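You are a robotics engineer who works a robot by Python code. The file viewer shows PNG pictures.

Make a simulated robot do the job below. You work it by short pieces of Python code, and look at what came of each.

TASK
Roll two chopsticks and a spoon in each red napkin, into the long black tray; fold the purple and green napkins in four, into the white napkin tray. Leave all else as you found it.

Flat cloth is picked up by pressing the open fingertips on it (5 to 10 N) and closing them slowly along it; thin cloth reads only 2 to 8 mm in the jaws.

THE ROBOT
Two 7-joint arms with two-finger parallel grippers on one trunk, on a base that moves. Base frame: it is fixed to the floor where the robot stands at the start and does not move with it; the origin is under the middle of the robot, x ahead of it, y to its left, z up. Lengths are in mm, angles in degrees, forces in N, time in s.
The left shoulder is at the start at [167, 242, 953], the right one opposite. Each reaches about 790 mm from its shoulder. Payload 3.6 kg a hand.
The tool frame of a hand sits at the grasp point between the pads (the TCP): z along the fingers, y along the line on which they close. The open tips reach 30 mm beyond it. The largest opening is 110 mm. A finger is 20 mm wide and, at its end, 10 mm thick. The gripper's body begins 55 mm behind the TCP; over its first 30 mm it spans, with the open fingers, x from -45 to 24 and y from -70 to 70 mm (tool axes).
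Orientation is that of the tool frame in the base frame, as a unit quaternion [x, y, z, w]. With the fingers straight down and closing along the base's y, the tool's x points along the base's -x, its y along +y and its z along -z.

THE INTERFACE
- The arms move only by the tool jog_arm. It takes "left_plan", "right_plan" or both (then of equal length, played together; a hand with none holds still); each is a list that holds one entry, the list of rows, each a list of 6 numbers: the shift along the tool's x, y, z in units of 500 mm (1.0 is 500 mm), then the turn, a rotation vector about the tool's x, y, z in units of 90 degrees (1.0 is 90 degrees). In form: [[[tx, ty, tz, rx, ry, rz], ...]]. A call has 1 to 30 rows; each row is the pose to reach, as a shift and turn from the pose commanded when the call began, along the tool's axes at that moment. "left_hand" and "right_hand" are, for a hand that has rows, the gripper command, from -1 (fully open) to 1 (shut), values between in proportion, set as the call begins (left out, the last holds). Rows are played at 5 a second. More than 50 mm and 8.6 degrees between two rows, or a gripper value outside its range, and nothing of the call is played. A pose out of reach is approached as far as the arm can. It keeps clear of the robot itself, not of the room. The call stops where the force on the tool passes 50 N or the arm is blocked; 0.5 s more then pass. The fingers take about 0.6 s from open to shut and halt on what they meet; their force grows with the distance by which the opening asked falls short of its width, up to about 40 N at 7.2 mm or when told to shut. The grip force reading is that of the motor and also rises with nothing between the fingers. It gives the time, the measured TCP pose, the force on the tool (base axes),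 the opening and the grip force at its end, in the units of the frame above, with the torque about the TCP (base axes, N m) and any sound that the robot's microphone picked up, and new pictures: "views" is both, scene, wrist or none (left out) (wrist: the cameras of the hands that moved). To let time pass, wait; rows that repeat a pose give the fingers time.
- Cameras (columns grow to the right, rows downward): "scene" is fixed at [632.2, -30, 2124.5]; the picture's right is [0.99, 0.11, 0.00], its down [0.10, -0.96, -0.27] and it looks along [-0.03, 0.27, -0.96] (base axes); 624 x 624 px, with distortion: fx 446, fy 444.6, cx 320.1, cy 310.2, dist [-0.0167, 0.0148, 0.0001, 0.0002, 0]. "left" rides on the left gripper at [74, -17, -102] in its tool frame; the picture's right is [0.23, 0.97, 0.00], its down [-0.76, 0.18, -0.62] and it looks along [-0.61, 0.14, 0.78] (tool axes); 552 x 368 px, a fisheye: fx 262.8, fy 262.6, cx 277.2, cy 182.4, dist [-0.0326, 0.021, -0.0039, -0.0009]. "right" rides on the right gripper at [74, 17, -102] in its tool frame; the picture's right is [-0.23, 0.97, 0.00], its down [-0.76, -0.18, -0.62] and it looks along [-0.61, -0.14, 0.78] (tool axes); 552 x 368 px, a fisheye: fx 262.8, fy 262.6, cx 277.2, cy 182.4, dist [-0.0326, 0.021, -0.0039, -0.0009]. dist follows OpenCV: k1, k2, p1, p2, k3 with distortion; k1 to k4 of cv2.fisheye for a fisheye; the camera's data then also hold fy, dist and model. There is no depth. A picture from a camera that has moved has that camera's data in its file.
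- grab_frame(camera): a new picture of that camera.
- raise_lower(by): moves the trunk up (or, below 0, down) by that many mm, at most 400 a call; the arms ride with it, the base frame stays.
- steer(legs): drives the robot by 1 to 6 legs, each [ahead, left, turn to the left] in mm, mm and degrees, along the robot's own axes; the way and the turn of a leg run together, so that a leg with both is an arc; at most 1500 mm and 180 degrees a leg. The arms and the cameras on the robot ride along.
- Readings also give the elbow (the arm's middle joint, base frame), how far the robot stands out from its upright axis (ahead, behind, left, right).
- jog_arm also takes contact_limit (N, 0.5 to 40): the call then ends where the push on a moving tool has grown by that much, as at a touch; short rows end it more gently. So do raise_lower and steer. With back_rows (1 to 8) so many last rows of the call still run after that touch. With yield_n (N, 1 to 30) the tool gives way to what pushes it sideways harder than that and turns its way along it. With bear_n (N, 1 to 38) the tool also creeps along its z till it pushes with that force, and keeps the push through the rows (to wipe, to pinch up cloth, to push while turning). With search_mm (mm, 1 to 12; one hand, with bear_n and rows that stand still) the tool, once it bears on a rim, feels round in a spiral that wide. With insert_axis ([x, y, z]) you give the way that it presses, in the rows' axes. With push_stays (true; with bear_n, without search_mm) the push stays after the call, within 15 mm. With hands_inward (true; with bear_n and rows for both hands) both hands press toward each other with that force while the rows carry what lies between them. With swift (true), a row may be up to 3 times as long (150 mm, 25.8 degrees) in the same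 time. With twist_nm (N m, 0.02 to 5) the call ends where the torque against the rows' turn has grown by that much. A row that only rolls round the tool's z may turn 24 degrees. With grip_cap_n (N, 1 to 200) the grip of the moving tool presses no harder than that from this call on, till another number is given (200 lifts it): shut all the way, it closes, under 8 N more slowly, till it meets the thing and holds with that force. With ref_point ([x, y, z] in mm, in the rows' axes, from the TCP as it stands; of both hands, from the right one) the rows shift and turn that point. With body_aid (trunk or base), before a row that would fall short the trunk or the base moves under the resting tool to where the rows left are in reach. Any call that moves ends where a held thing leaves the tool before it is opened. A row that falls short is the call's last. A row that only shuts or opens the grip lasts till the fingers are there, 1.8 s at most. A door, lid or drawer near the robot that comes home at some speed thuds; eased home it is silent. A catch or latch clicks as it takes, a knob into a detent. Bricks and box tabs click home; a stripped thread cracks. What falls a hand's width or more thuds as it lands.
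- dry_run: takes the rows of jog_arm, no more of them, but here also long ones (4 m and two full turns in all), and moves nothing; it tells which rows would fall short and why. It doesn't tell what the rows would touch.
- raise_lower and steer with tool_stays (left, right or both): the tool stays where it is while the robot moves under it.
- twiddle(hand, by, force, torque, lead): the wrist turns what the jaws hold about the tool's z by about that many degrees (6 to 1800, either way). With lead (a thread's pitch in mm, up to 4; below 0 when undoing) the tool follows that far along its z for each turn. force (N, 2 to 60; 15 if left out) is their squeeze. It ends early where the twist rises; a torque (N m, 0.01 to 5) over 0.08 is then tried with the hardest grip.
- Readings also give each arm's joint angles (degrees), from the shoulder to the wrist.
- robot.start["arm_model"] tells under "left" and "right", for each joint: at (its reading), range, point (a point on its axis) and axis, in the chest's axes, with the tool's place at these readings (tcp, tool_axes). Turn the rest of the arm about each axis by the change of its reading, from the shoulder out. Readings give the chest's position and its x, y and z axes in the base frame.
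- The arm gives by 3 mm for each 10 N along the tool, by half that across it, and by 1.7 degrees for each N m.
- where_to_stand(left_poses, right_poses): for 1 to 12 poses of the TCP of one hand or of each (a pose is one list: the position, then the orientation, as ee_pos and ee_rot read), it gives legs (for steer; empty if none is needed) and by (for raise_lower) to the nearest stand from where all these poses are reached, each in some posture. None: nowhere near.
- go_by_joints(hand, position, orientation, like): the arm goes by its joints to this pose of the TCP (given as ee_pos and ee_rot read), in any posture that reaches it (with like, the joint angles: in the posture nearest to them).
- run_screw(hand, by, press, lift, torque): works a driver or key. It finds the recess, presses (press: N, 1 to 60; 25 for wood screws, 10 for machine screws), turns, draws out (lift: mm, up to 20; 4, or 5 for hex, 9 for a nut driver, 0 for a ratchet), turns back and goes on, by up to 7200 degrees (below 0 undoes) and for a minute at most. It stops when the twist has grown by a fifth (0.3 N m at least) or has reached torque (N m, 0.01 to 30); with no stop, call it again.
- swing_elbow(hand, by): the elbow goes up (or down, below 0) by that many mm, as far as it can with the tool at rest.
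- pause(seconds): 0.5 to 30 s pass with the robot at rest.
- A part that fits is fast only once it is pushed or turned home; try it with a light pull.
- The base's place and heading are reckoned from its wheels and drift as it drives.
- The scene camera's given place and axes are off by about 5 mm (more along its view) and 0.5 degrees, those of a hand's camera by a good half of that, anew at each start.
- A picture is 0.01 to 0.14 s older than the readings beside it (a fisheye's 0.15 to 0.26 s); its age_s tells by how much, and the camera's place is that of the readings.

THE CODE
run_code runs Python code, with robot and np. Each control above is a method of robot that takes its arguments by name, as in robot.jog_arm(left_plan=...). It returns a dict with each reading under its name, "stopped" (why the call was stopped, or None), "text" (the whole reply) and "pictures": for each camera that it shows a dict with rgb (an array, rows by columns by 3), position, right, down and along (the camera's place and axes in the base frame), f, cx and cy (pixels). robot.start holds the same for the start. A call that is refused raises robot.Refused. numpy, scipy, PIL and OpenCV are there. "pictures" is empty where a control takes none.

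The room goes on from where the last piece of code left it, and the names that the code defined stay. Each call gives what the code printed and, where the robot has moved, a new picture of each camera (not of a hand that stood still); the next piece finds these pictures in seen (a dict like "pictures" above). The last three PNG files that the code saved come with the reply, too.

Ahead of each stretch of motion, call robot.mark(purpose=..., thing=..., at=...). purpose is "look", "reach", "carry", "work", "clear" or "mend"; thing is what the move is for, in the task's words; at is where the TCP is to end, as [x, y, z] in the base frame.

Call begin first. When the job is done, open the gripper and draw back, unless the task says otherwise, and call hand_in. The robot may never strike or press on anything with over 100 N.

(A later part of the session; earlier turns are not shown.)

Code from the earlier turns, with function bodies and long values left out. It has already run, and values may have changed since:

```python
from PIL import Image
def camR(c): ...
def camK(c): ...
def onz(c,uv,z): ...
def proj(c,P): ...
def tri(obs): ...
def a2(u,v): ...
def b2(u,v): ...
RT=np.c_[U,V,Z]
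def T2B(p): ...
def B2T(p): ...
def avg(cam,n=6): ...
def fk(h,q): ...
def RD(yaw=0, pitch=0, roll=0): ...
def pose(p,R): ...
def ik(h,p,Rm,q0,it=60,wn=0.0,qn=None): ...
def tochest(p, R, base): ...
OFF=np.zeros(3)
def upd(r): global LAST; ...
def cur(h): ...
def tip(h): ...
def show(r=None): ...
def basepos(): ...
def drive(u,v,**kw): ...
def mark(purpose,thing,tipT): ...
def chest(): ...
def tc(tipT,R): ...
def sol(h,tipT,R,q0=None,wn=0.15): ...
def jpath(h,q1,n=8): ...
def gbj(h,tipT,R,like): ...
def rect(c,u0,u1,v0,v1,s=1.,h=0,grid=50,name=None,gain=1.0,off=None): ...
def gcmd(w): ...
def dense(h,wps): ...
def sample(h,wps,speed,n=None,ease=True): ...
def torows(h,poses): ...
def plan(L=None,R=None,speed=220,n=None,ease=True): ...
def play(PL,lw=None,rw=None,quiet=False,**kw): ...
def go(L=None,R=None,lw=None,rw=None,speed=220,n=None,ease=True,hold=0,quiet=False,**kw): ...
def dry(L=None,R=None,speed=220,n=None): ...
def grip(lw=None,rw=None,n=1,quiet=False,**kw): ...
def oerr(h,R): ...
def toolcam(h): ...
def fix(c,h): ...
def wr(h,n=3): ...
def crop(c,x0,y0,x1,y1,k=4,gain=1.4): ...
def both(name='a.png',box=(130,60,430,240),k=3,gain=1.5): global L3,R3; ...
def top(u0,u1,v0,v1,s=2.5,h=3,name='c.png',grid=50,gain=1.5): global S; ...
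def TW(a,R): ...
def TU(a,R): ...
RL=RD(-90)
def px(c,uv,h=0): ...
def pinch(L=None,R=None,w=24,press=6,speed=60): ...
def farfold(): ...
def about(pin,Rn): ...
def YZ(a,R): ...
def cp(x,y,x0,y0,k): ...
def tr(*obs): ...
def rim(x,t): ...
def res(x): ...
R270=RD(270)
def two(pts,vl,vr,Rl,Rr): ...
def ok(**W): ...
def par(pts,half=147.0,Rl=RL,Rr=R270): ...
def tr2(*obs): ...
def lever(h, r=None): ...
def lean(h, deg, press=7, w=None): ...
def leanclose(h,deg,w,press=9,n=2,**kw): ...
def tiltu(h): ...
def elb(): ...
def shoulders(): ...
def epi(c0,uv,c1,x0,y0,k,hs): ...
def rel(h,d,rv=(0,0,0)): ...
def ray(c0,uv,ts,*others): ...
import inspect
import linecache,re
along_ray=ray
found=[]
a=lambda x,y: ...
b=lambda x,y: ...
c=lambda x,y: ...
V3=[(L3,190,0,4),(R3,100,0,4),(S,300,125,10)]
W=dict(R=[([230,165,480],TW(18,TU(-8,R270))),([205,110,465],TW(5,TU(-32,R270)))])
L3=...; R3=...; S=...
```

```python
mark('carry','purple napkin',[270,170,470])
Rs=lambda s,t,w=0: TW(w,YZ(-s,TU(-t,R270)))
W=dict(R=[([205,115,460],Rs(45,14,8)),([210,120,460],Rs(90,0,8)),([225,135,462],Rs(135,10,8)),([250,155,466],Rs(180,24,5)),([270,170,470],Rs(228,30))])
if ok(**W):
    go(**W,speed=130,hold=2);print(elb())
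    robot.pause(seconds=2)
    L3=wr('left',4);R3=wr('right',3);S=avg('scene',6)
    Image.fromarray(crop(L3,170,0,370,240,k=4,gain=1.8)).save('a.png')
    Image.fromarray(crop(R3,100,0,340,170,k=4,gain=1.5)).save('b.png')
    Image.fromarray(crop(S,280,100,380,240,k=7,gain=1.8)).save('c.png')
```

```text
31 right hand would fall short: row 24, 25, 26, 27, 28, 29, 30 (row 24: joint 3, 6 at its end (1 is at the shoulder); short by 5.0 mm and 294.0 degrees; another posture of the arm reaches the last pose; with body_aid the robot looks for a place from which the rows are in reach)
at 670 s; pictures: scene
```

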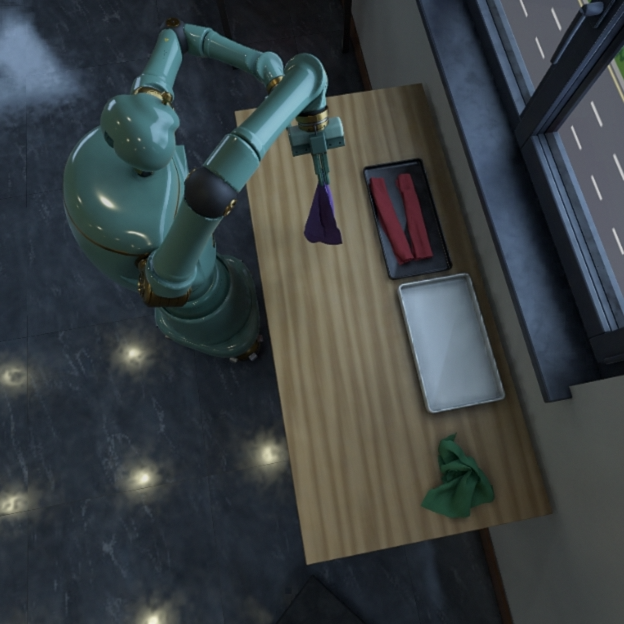

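```python
W=dict(R=[([205,115,460],Rs(45,14,8)),([210,120,460],Rs(90,0,8)),([225,135,462],Rs(135,10,8))])
W2=dict(R=[([250,155,466],Rs(180,24,5)),([270,170,470],Rs(228,30))])
if ok(**W):
    go(**W,speed=130,ease=False,quiet=True)
    if ok(**W2):
        go(**W2,speed=130,ease=False,hold=2);print(elb())
    robot.pause(seconds=2)
    L3=wr('left',4);R3=wr('right',3);S=avg('scene',6)
    Image.fromarray(crop(L3,170,0,370,240,k=4,gain=1.8)).save('a.png')
    Image.fromarray(crop(R3,100,0,340,170,k=4,gain=1.5)).save('b.png')
    Image.fromarray(crop(S,280,100,380,240,k=7,gain=1.8)).save('c.png')
```

```text
19 every row is in reach
13 every row is in reach
t 677.9 stopped: None
  left tip [201.3 400.3 274.3] w 44.1 gf 0.1 F [ 0.3  0.4 -0.8] q [ 59  77 -56 116 -36  42  90]
  right tip [268.2 171.9 468.4] w 1.7 gf 8.8 F [-0.2  0.1  0.1] q [141  24 -96  82 -90  92 171]
[array([-117.,  756.,  329.]), array([  32., -129.,  568.])]
at 680 s; pictures: scene, right, a.png, b.png, c.png
```

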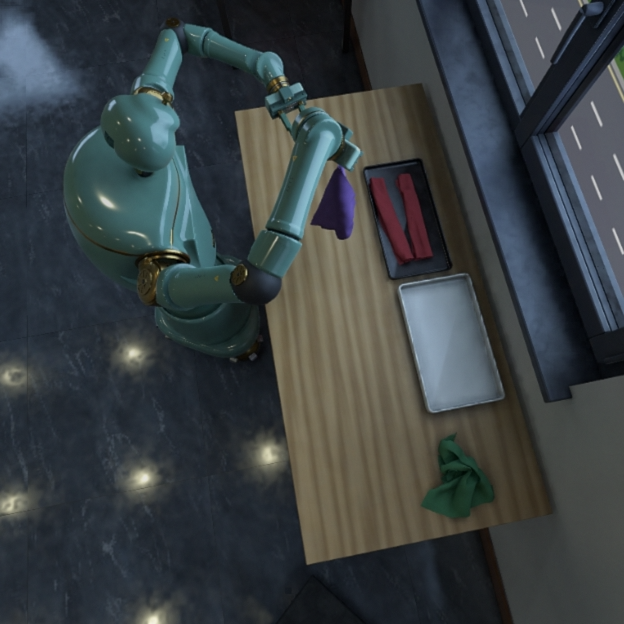

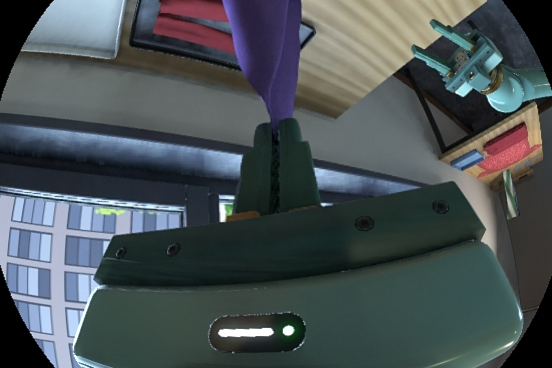

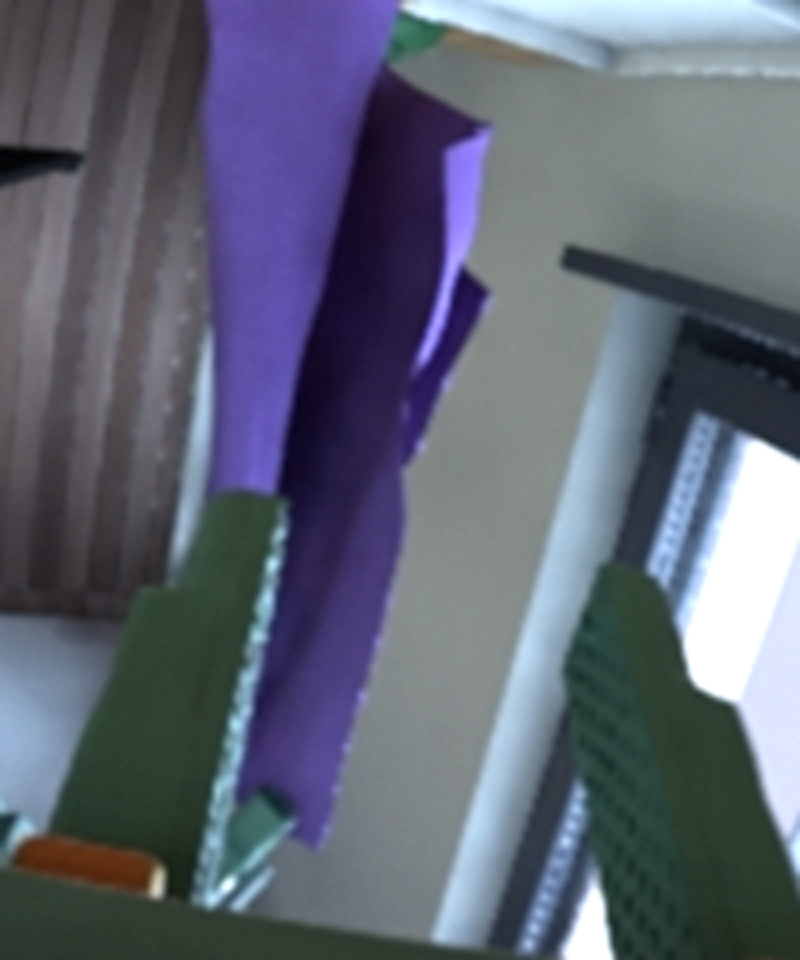

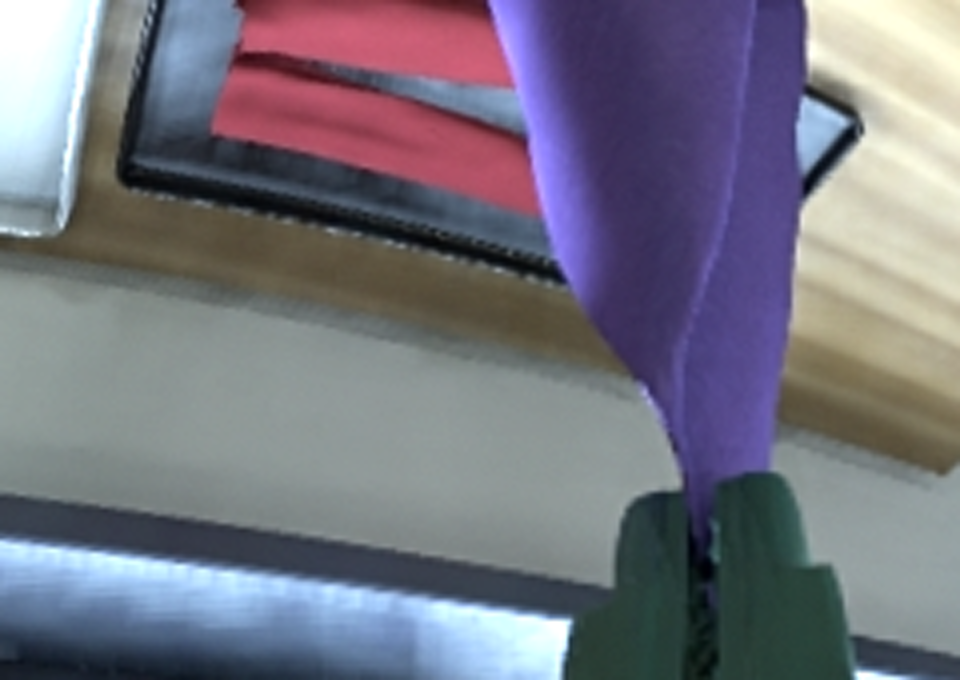

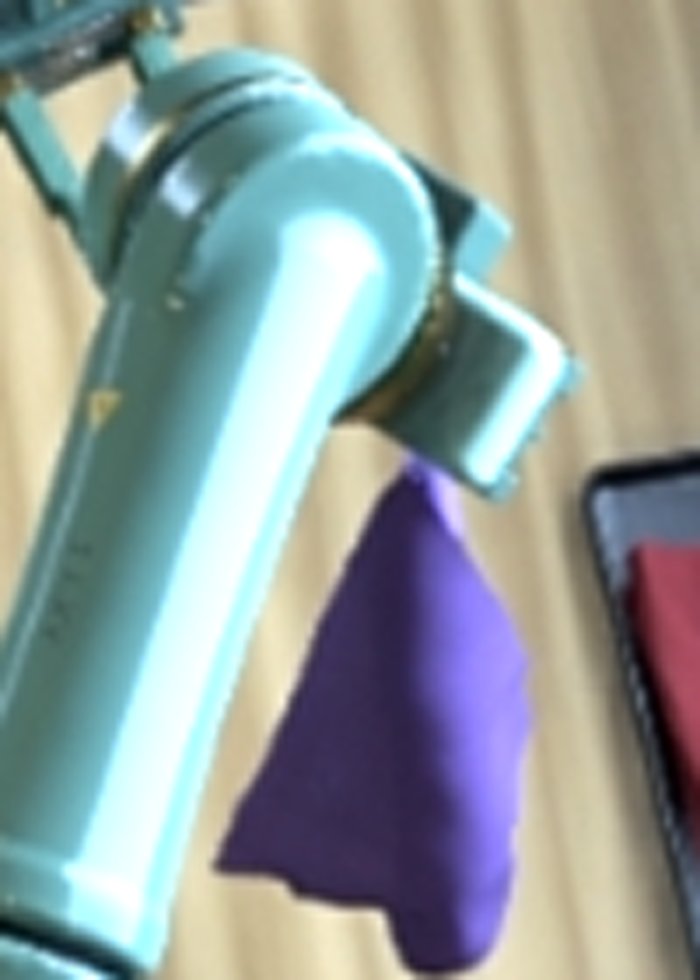

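```python
La=L3
a=lambda x,y:(La,cp(x,y,170,0,4))
print('B');along_ray(*a(445,150),range(300,400,20))
print('A');along_ray(*a(490,292),range(320,440,20))
print('grip',px(La,cp(320,850,170,0,4),470))
```

```text
B
   300 [246. 247. 202.] []
   320 [253. 229. 201.] []
   340 [260. 210. 200.] []
   360 [267. 191. 198.] []
   380 [274. 173. 197.] []
A
   320 [274. 237. 241.] []
   340 [282. 219. 242.] []
   360 [290. 201. 243.] []
   380 [299. 183. 244.] []
   400 [307. 165. 246.] []
   420 [315. 146. 247.] []
grip [273.5 202.6 470. ]
at 680 s; pictures: none, as the robot has not moved
```

```python
mark('reach','purple napkin',[218,293,216])
RLc=YZ(28,TU(-86,RL))
W=dict(L=[([205,350,240],YZ(23,TU(-83,RL))),([218,293,218],RLc)])
if ok(**W):
    go(**W,lw=38,speed=130,hold=2);print(elb())
    L3=wr('left',5);S=avg('scene',6)
    Image.fromarray(crop(L3,170,0,370,240,k=4,gain=1.9)).save('a.png')
```

```text
4 every row is in reach
t 681.9 stopped: None
  left tip [218.2 293.5 216.6] w 39.3 gf 0.0 F [-0.  -0.4  0.4] q [ 56  60 -67 122 -36   6  97]
  right tip [267.8 171.8 468.6] w 1.7 gf 8.5 F [0.2 0.6 0.1] q [141  24 -96  82 -90  92 171]
[array([-63., 711., 260.]), array([  31., -127.,  566.])]
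at 682 s; pictures: scene, left, a.png
```

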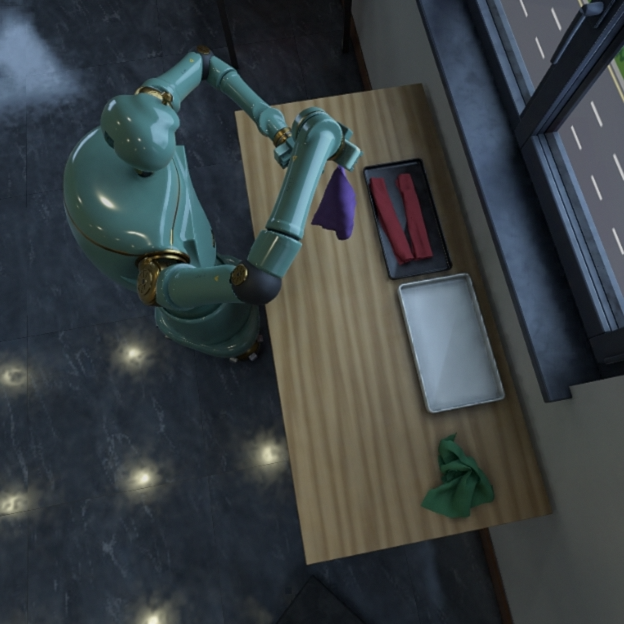

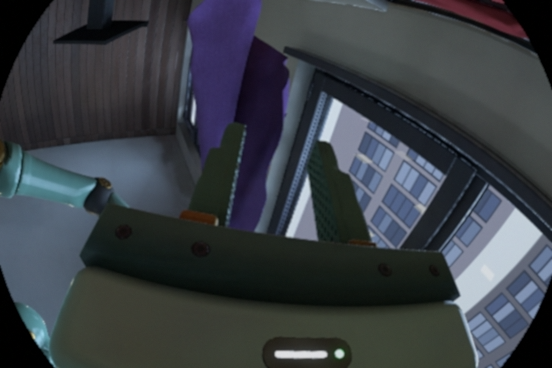

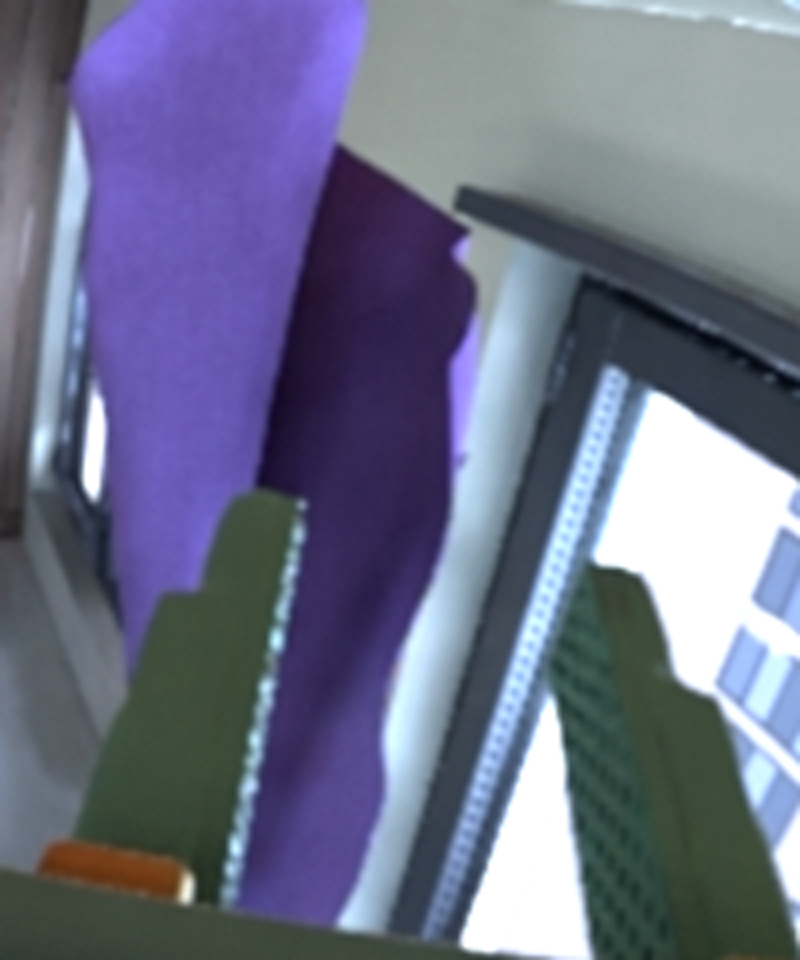

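```python
Lb=wr('left',10)
im1=crop(La,260,10,310,130,k=8,gain=2.4);im2=crop(Lb,255,30,305,150,k=8,gain=2.6)
Image.fromarray(np.hstack([im1,im2])).save('a.png')
a=lambda x,y:(La,cp(x,y,170,0,4));b=lambda x,y:(Lb,cp(x,y,170,0,4))
print(tr2(a(490,128),b(468,233)))
print(tr2(a(445,150),b(452,252)))
print(tr2(a(445,150),b(475,290)))
print(tr2(a(490,292),b(468,452)))
```

```text
(array([296.5, 154.1, 182.3]), [1.2, 1.2])
(array([282.6, 163. , 191.2]), [7.3, 7.3])
(array([269.6, 197.9, 193.7]), [7.2, 7.2])
(array([308.1, 164.6, 244.8]), [1.3, 1.3])
at 682 s; pictures: a.png
```

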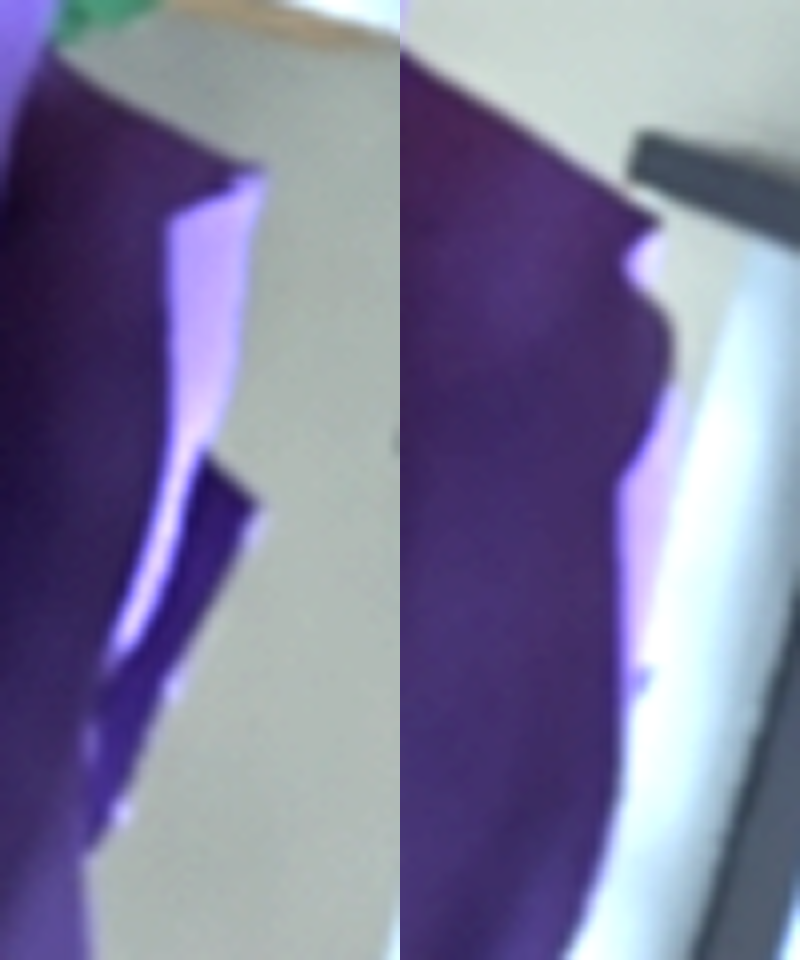

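```python
a=lambda x,y:(La,cp(x,y,260,10,8));b=lambda x,y:(Lb,cp(x-400,y,255,30,8))
for q in [(620,485),(660,410),(672,340),(625,262)]:
    print(q,tr2(a(170,220),b(*q)))
along_ray(*a(170,220),range(280,400,15),(Lb,255-50,30,8))
print('edge above');along_ray(*a(168,450),range(280,400,15),(Lb,255-50,30,8))
p,R=cur('left');print(R.inv().apply(RT@(tr2(a(170,220),b(620,485))[0]-tip('left'))))
```

```text
(620, 485) (array([254.7, 225.7, 200. ]), [1.1, 1.1])
(660, 410) (array([262.1, 213.5, 196.7]), [4.7, 4.7])
(672, 340) (array([269.4, 198.4, 193.6]), [7.3, 7.3])
(625, 262) (array([282.7, 162.7, 191. ]), [7.4, 7.4])
   280 [239. 266. 203.] [array([672., 668.])]
   295 [244. 252. 203.] [array([645., 600.])]
   310 [249. 238. 202.] [array([621., 540.])]
   325 [254. 224. 201.] [array([599., 489.])]
   340 [260. 210. 200.] [array([581., 443.])]
   355 [265. 196. 199.] [array([564., 403.])]
   370 [270. 182. 198.] [array([549., 367.])]
   385 [275. 168. 197.] [array([536., 335.])]
edge above
   280 [245. 268. 234.] [array([659., 988.])]
   295 [251. 254. 235.] [array([634., 918.])]
   310 [256. 240. 235.] [array([612., 856.])]
   325 [262. 226. 236.] [array([592., 803.])]
   340 [267. 213. 237.] [array([575., 755.])]
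   355 [273. 199. 237.] [array([560., 712.])]
   370 [278. 185. 238.] [array([546., 674.])]
   385 [284. 171. 239.] [array([533., 639.])]
[11.3  0.7 78. ]
at 682 s; pictures: none, as the robot has not moved
```

```python
P,Rn=rel('left',[-2,2,101]); print(P)
mark('reach','purple napkin',P)
W=dict(L=[(P,Rn)])
if ok(**W):
    go(**W,lw=34,speed=100,hold=1);print(elb())
    L3=wr('left',6)
    Image.fromarray(crop(L3,190,20,370,240,k=4,gain=2.2)).save('a.png')
```

```text
[267.  205.2 211.7]
4 every row is in reach
t 683.6 stopped: None
  left tip [266.2 205.4 210. ] w 34.1 gf 0.0 F [-0.2  0.6 -0.3] q [ 71  43 -82 110 -32  -4 100]
  right tip [268.  171.7 468.5] w 1.7 gf 8.3 F [0.9 0.5 1.1] q [141  24 -96  82 -90  92 171]
[array([ 22., 647., 260.]), array([  31., -127.,  566.])]
at 684 s; pictures: scene, left, a.png
```

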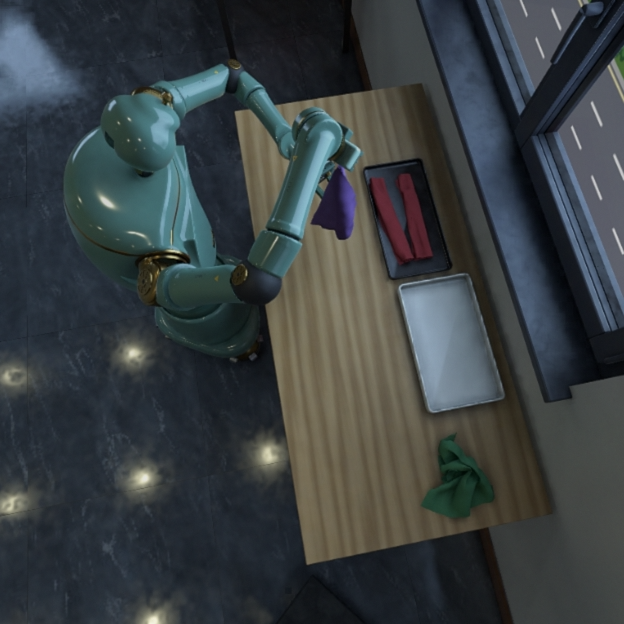

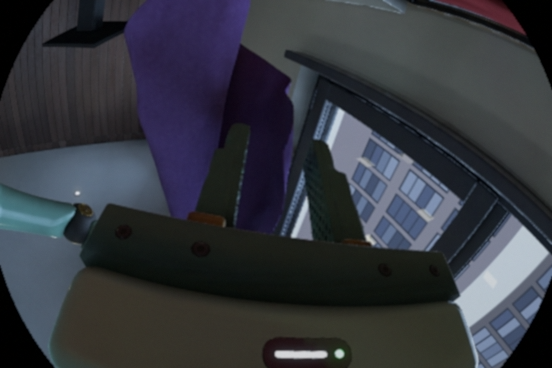

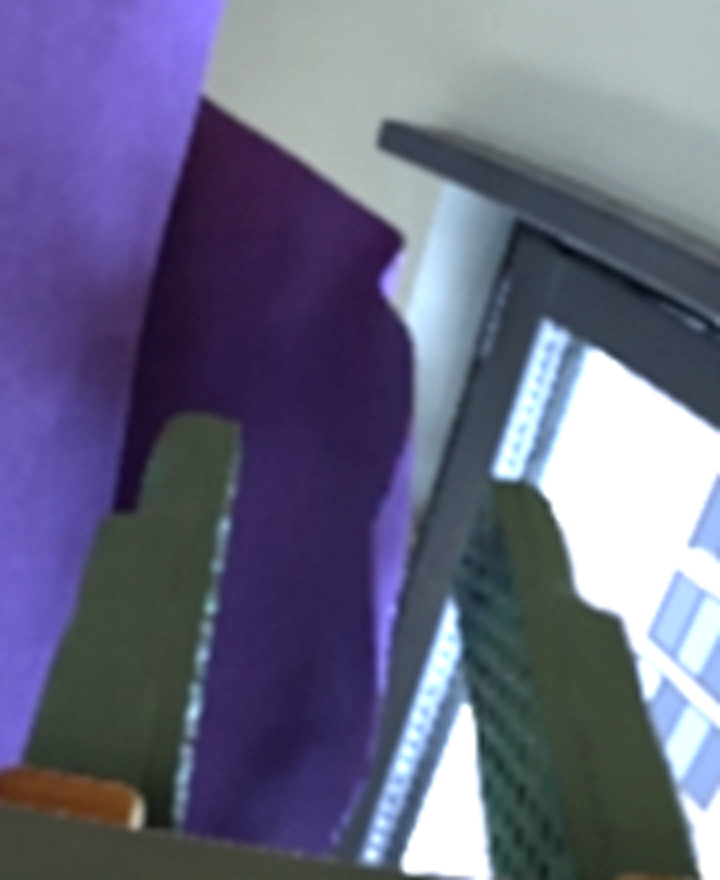

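```python
B=np.array([254.7,225.7,200.])
print((np.ravel(proj(L3,T2B(B-L3.get('off',OFF))))-[190,20]+.5)*4)
Lc=wr('left',12)
Image.fromarray(crop(Lc,250,70,330,235,k=6,gain=3.2)).save('a.png')
c=lambda x,y:(Lc,cp(x,y,190,20,4))
for q in [(375,525),(378,620),(385,690)]:
    P,e=tr2(a(170,220),b(620,485),c(*q));print(q,P,e)
```

```text
[347.3 539.5]
(375, 525) [256.4 224.7 199.6] [2.3, 0.2, 2.4]
(378, 620) [249.  239.3 199.4] [2.2, 3.9, 2.5]
(385, 690) [244.2 249.1 198.9] [3.5, 6.4, 3.5]
at 684 s; pictures: a.png
```

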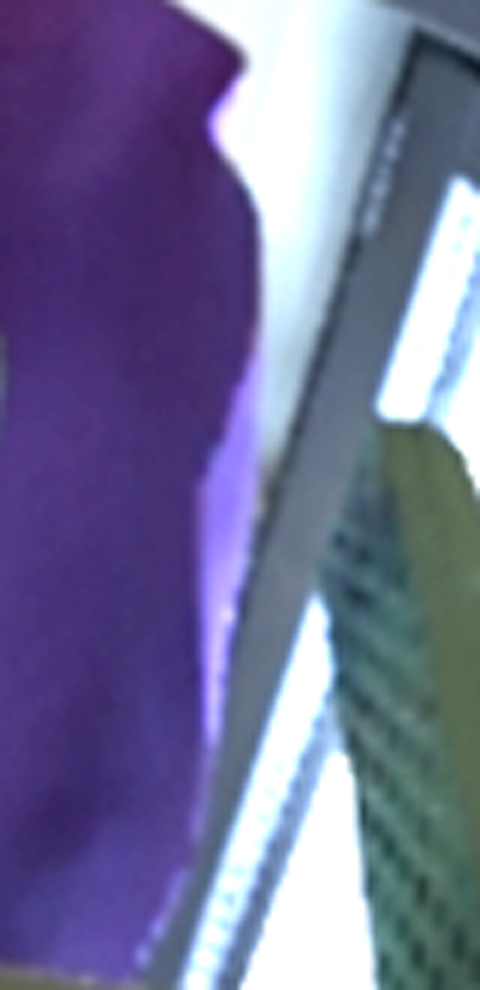

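```python
grip(lw=0,n=5,grip_cap_n=7.5)
L3=wr('left',6);Image.fromarray(crop(L3,190,20,370,240,k=4,gain=2.4)).save('a.png')
print(np.linalg.norm(tip('left')-tip('right')))
```

```text
t 686.9 stopped: None
  left tip [265.6 204.5 208.8] w 1.9 gf 18.9 F [ 0.2 -0.4  0.6] q [ 71  43 -82 110 -32  -4 100]
  right tip [268.  171.7 468.5] w 1.7 gf 8.2 F [-0.5  0.  -0.4] q [141  24 -96  82 -90  92 171]
261.75536714798056
at 687 s; pictures: scene, left, a.png
```

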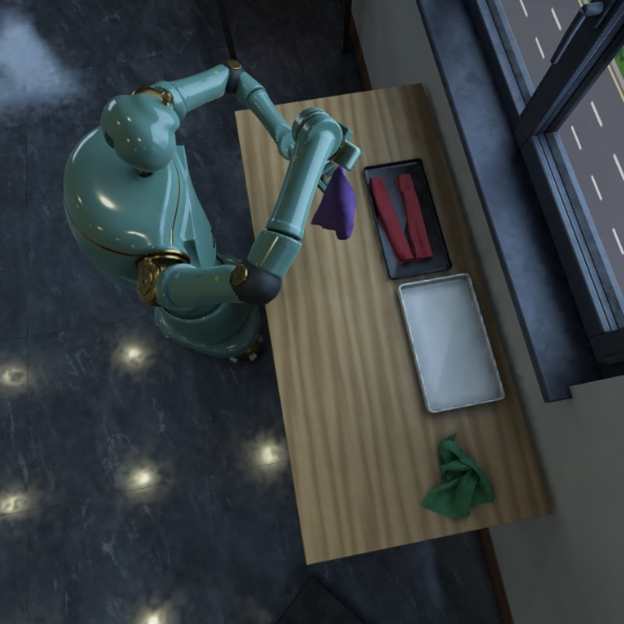

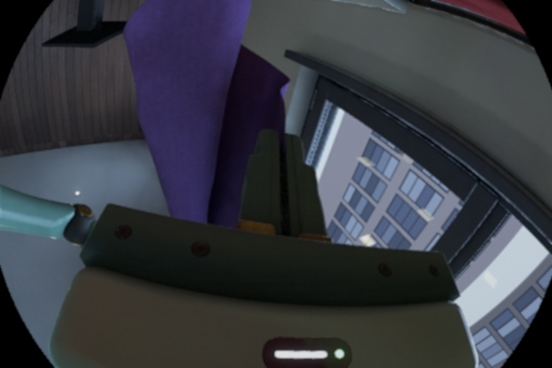

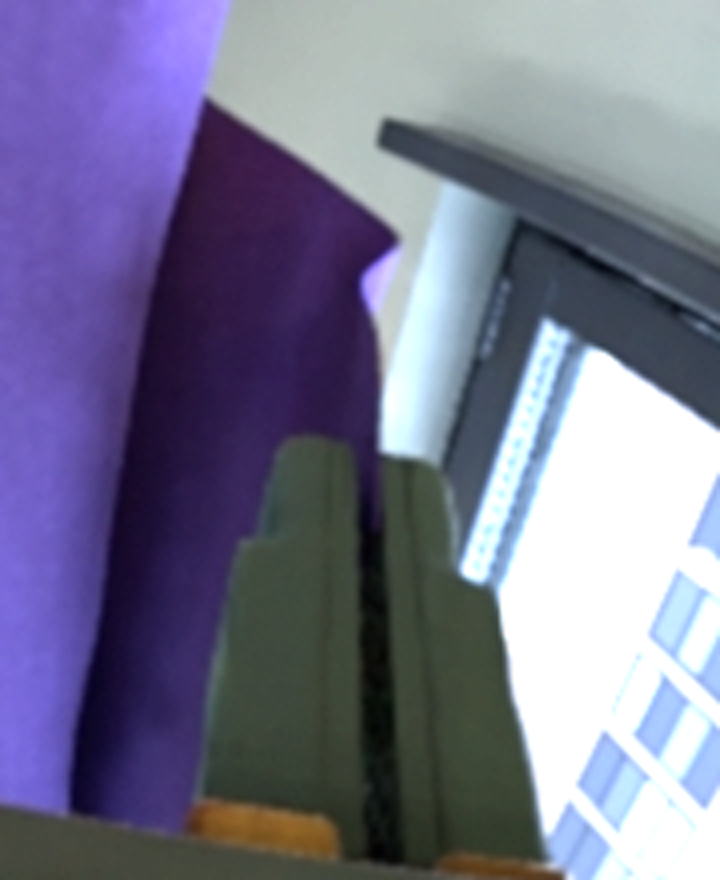

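```python
RRr=YZ(-180,R270)
def seg(c,half,ang,yaw=0):
    d=np.array([-np.sin(np.radians(yaw))*np.cos(np.radians(ang)),np.cos(np.radians(yaw))*np.cos(np.radians(ang)),-np.sin(np.radians(ang))])*half
    return np.array(c)+d,np.array(c)-d
Ls=[];Rw=[]
for c_,h_,an,yw,lt,rt,ry in [((255,195,355),127,60,15,-68,35,-215),((225,205,370),127,35,8,-48,42,-200),((185,213,365),128,12,2,-30,48,-187),((150,213,345),129,0,0,-20,50,-180)]:
    l,r_=seg(c_,h_,an,yw); Ls.append((l,YZ(yw*1.3,TU(lt,RL)))); Rw.append((r_,YZ(ry,TU(-rt,R270))))
W=dict(L=Ls,R=Rw);mark('carry','purple napkin',Ls[-1][0])
PL,N=plan(Ls,Rw,150)
print(type(PL['left'][0]),[round(float(np.linalg.norm((a_[0]+RT.T@a_[1].apply([0,0,30]))-(b_[0]+RT.T@b_[1].apply([0,0,30]))))) for a_,b_ in zip(PL['left'],PL['right'])])
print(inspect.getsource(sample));ok(**W)
```

```text
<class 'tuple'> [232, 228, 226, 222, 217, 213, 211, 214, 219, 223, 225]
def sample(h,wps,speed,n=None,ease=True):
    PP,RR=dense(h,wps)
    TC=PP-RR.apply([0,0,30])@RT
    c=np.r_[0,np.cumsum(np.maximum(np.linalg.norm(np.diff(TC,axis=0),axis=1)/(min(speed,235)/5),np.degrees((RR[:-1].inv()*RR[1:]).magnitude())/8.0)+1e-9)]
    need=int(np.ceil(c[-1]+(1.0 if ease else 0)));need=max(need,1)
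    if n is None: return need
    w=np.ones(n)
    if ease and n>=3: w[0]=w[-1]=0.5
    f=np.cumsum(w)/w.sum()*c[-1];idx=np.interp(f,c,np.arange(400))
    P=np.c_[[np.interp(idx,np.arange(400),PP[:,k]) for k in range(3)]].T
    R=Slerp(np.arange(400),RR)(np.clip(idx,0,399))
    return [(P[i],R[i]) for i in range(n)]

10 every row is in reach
at 687 s; pictures: scene
```

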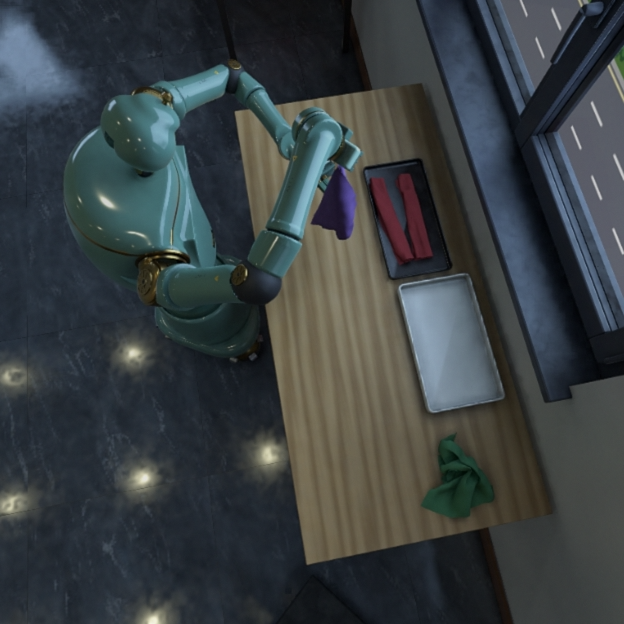

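```python
def seps(W,speed=150):
    PL,N=plan(W['L'],W['R'],speed); return [round(float(np.linalg.norm(a_[0]-b_[0]))) for a_,b_ in zip(PL['left'],PL['right'])]
s_=seps(W,110);print(s_)
if max(s_)<=264:
    go(**W,speed=110,hold=1);print(elb())
    robot.pause(seconds=1.5)
    L3=wr('left',4);R3=wr('right',4);S=avg('scene',6)
    Image.fromarray(crop(S,230,100,370,290,k=5,gain=1.7)).save('c.png')
    Image.fromarray(np.vstack([crop(L3,100,0,450,240,k=2,gain=1.5),crop(R3,100,0,450,240,k=2,gain=1.5)])).save('a.png')
```

```text
[260, 258, 258, 255, 252, 249, 246, 245, 246, 250, 255, 258, 258]
t 690.1 stopped: None
  left tip [150.2 341.4 347.3] w 1.9 gf 18.4 F [ 0.6 -2.7 -0.4] q [ 155   40 -126  110  -61   78  119]
  right tip [148.6  84.2 345.8] w 1.7 gf 8.7 F [-0.4  2.9 -0.3] q [114  64 -86 117 -66  73 119]
[array([-37., 640., 572.]), array([ -38., -297.,  418.])]
at 692 s; pictures: scene, right, left, c.png, a.png
```

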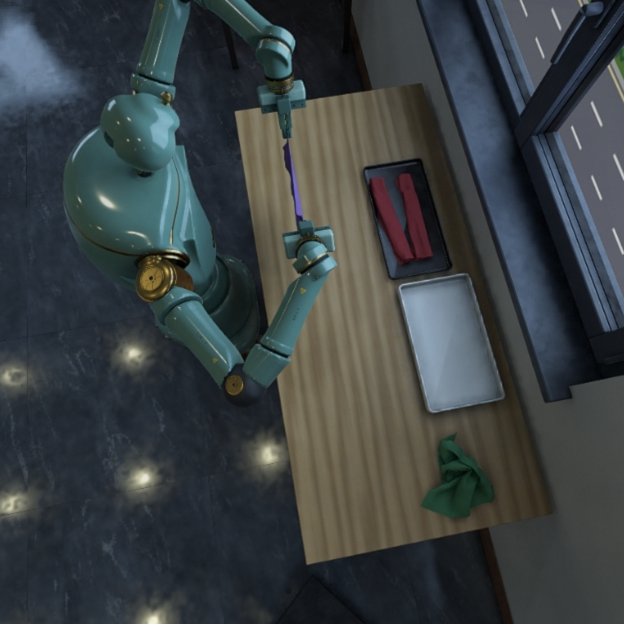

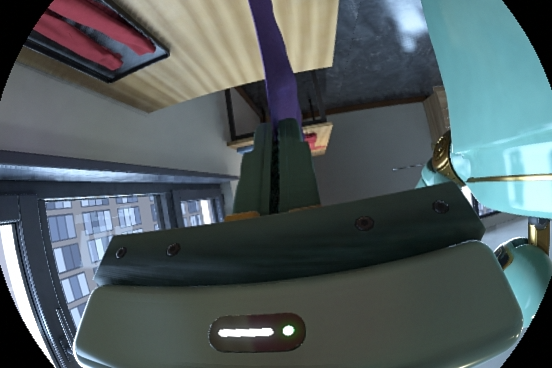

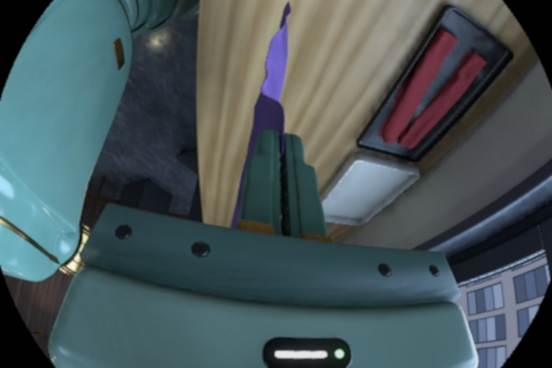

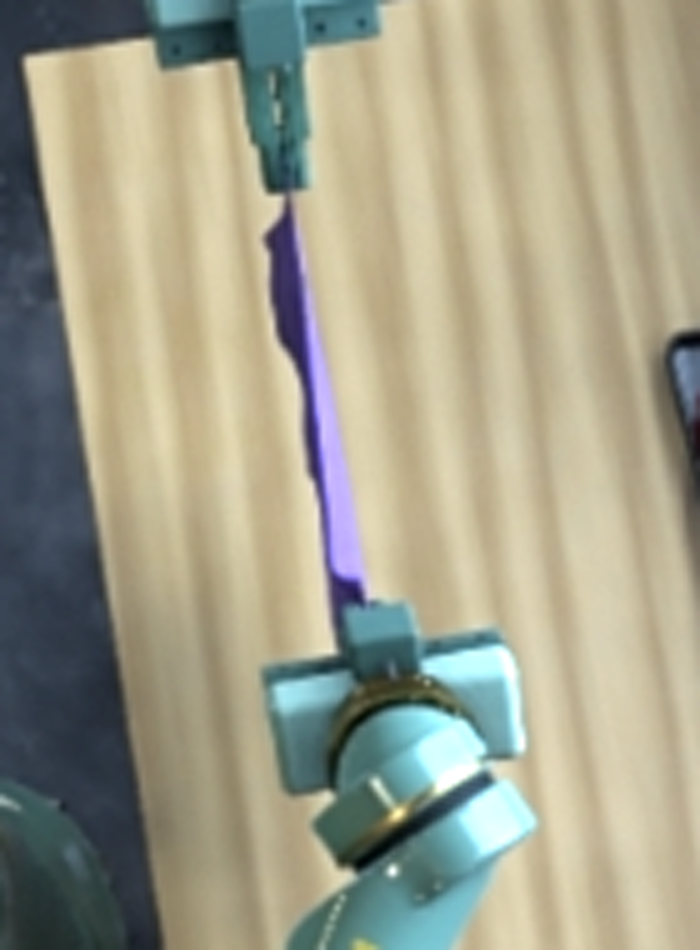

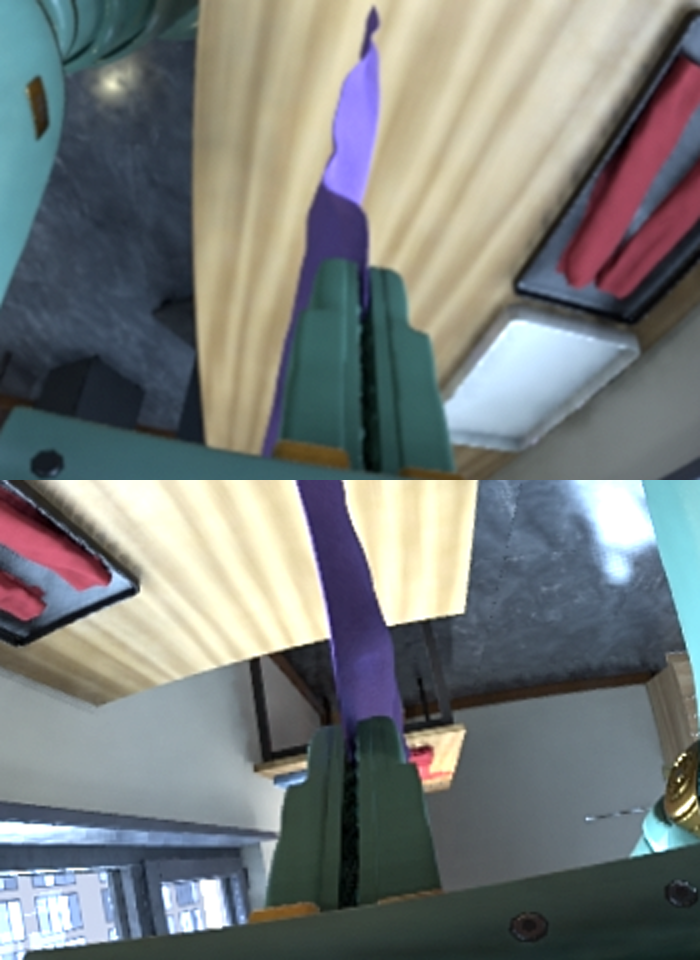

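```python
Image.fromarray(np.hstack([crop(L3,255,0,315,140,k=6,gain=1.5),crop(S,270,130,330,270,k=6,gain=1.7)])).save('a.png')
print(tr2((L3,(287.5,2.5)),(S,cp(265,238,230,100,5))))
along_ray(L3,(287.5,2.5),range(360,460,15),(S,270,130,6))
```

```text
(array([139.3, 389.3, 237.2]), [0.9, 0.9])
   360 [145. 344. 102.] [array([125., 338.])]
   375 [145. 339.  87.] [array([129., 360.])]
   390 [146. 334.  73.] [array([133., 382.])]
   405 [146. 330.  59.] [array([137., 403.])]
   420 [146. 325.  45.] [array([141., 424.])]
   435 [147. 320.  30.] [array([144., 445.])]
   450 [147. 315.  16.] [array([148., 465.])]
at 692 s; pictures: a.png
```

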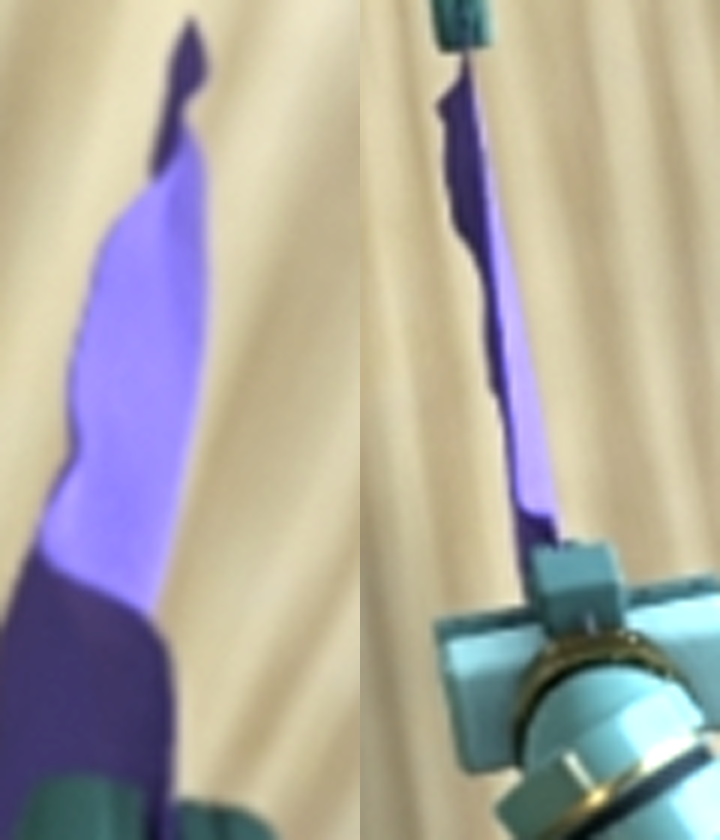

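```python
mark('carry','purple napkin',tip('left')+[19,-283,0])
r=drive(-260,-70);show(r);print(basepos(),elb())
L3=wr('left',4);R3=wr('right',4);S=avg('scene',8)
im1=rect(L3,380,690,-440,120,1.6,h=30,grid=50,gain=1.3);im2=rect(S,380,690,-440,120,1.6,h=30,grid=50,gain=1.3)
Image.fromarray(np.vstack([im1,im2])).save('a.png')
```

```text
t 694.3 stopped: None
  left tip [169.3  61.8 347.4] w 1.9 gf 19.1 F [ 0.2 -4.2 -0.5] q [ 155   40 -126  111  -61   78  119]
  right tip [ 169.5 -196.3  345.6] w 1.7 gf 8.5 F [-0.2  2.6  0.1] q [114  64 -86 116 -66  73 119]
(array([-258.1,  -66.8]), np.float64(0.29999999999999716)) [array([-16., 358., 574.]), array([ -16., -572.,  418.])]
at 695 s; pictures: scene, right, left, a.png
```

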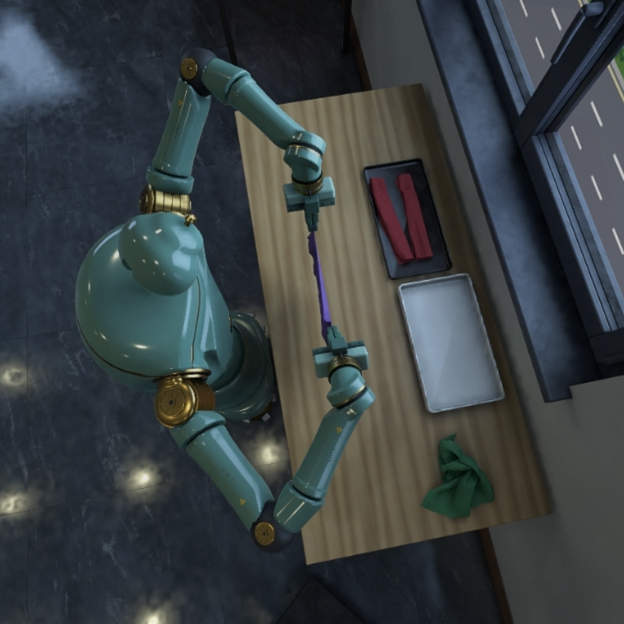

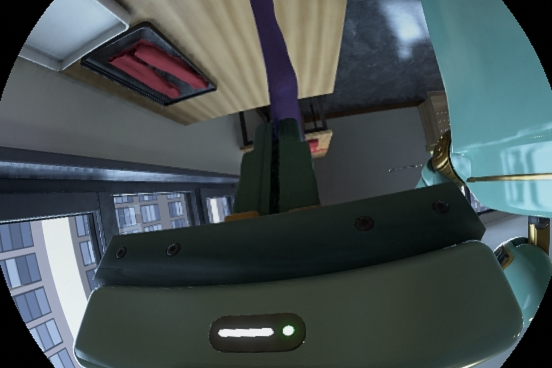

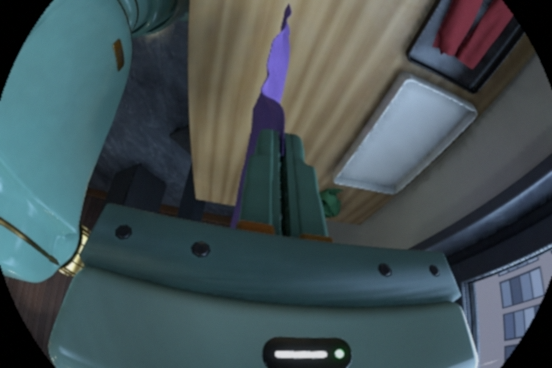

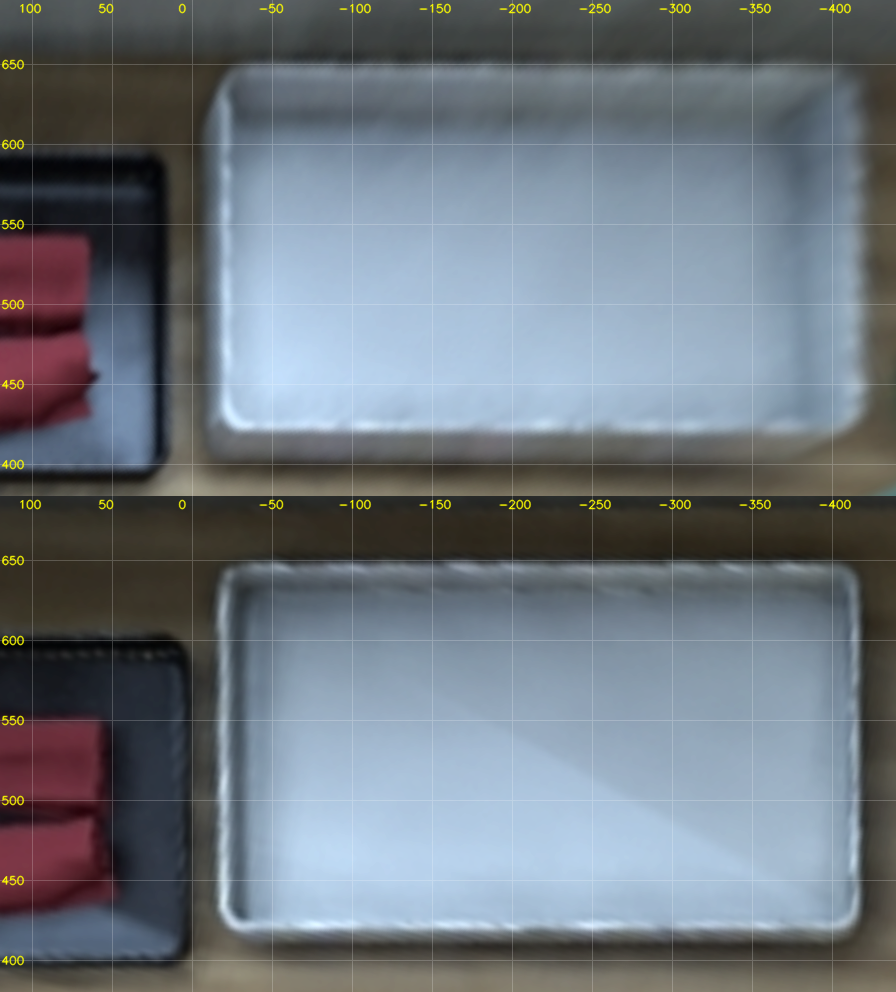

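```python
VC=-150;HF=126.5
def drape(pts,vc=VC,half=HF,dz=8,bl=20):
    return dict(L=[([u,vc+half,z],TW(t,TU(-bl,RL))) for u,z,t,b in pts],R=[([u,vc-half,z+dz],TW(t,TU(b,RRr))) for u,z,t,b in pts])
mark('carry','purple napkin',[105,VC+HF,285])
W=drape([(100,288,0,50)])
if ok(**W):
    print(seps(W));go(**W,speed=110,hold=3)
    mark('work','purple napkin',[315,VC+HF,113])
    W=drape([(118,270,0,50),(152,252,0,50),(188,225,2,49),(256,172,6,47),(315,115,10,45)])
    if ok(**W):
        print(seps(W));go(**W,speed=120,hold=1);print(elb())
        top(30,430,-400,100,2.0,h=2,name='c.png',grid=50,gain=1.4)
        L3=wr('left',4);R3=wr('right',4)
        Image.fromarray(np.vstack([rect(L3,60,340,-340,40,2.0,h=2,grid=50,gain=1.4),rect(R3,60,340,-340,40,2.0,h=2,grid=50,gain=1.4)])).save('a.png')
```

```text
4 every row is in reach
[258, 257, 256, 255, 254, 253]
t 697.9 stopped: None
  left tip [100.5 -20.7 286.3] w 1.9 gf 18.5 F [-0.3 -1.  -0.5] q [ 147   33 -115  126  -68   61  151]
  right tip [  99.9 -276.2  297.6] w 1.7 gf 8.3 F [ 0.2  1.1 -0.3] q [110  87 -87 128 -65  78 106]
8 every row is in reach
[254, 253, 253, 253, 253, 253, 253, 253, 253, 253, 253]
t 701.2 stopped: None
  left tip [314.5 -25.3 118. ] w 1.9 gf 18.3 F [-0.2 -0.6 -1. ] q [ 117   18 -126   87  -78   47  131]
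  right tip [ 312.8 -278.7  121.9] w 1.7 gf 8.3 F [-0.1  0.   0.1] q [ 91  55 -95  83 -66  62  78]
[array([118., 255., 446.]), array([  25., -546.,  343.])]
at 701 s; pictures: scene, right, left, c.png, a.png
```

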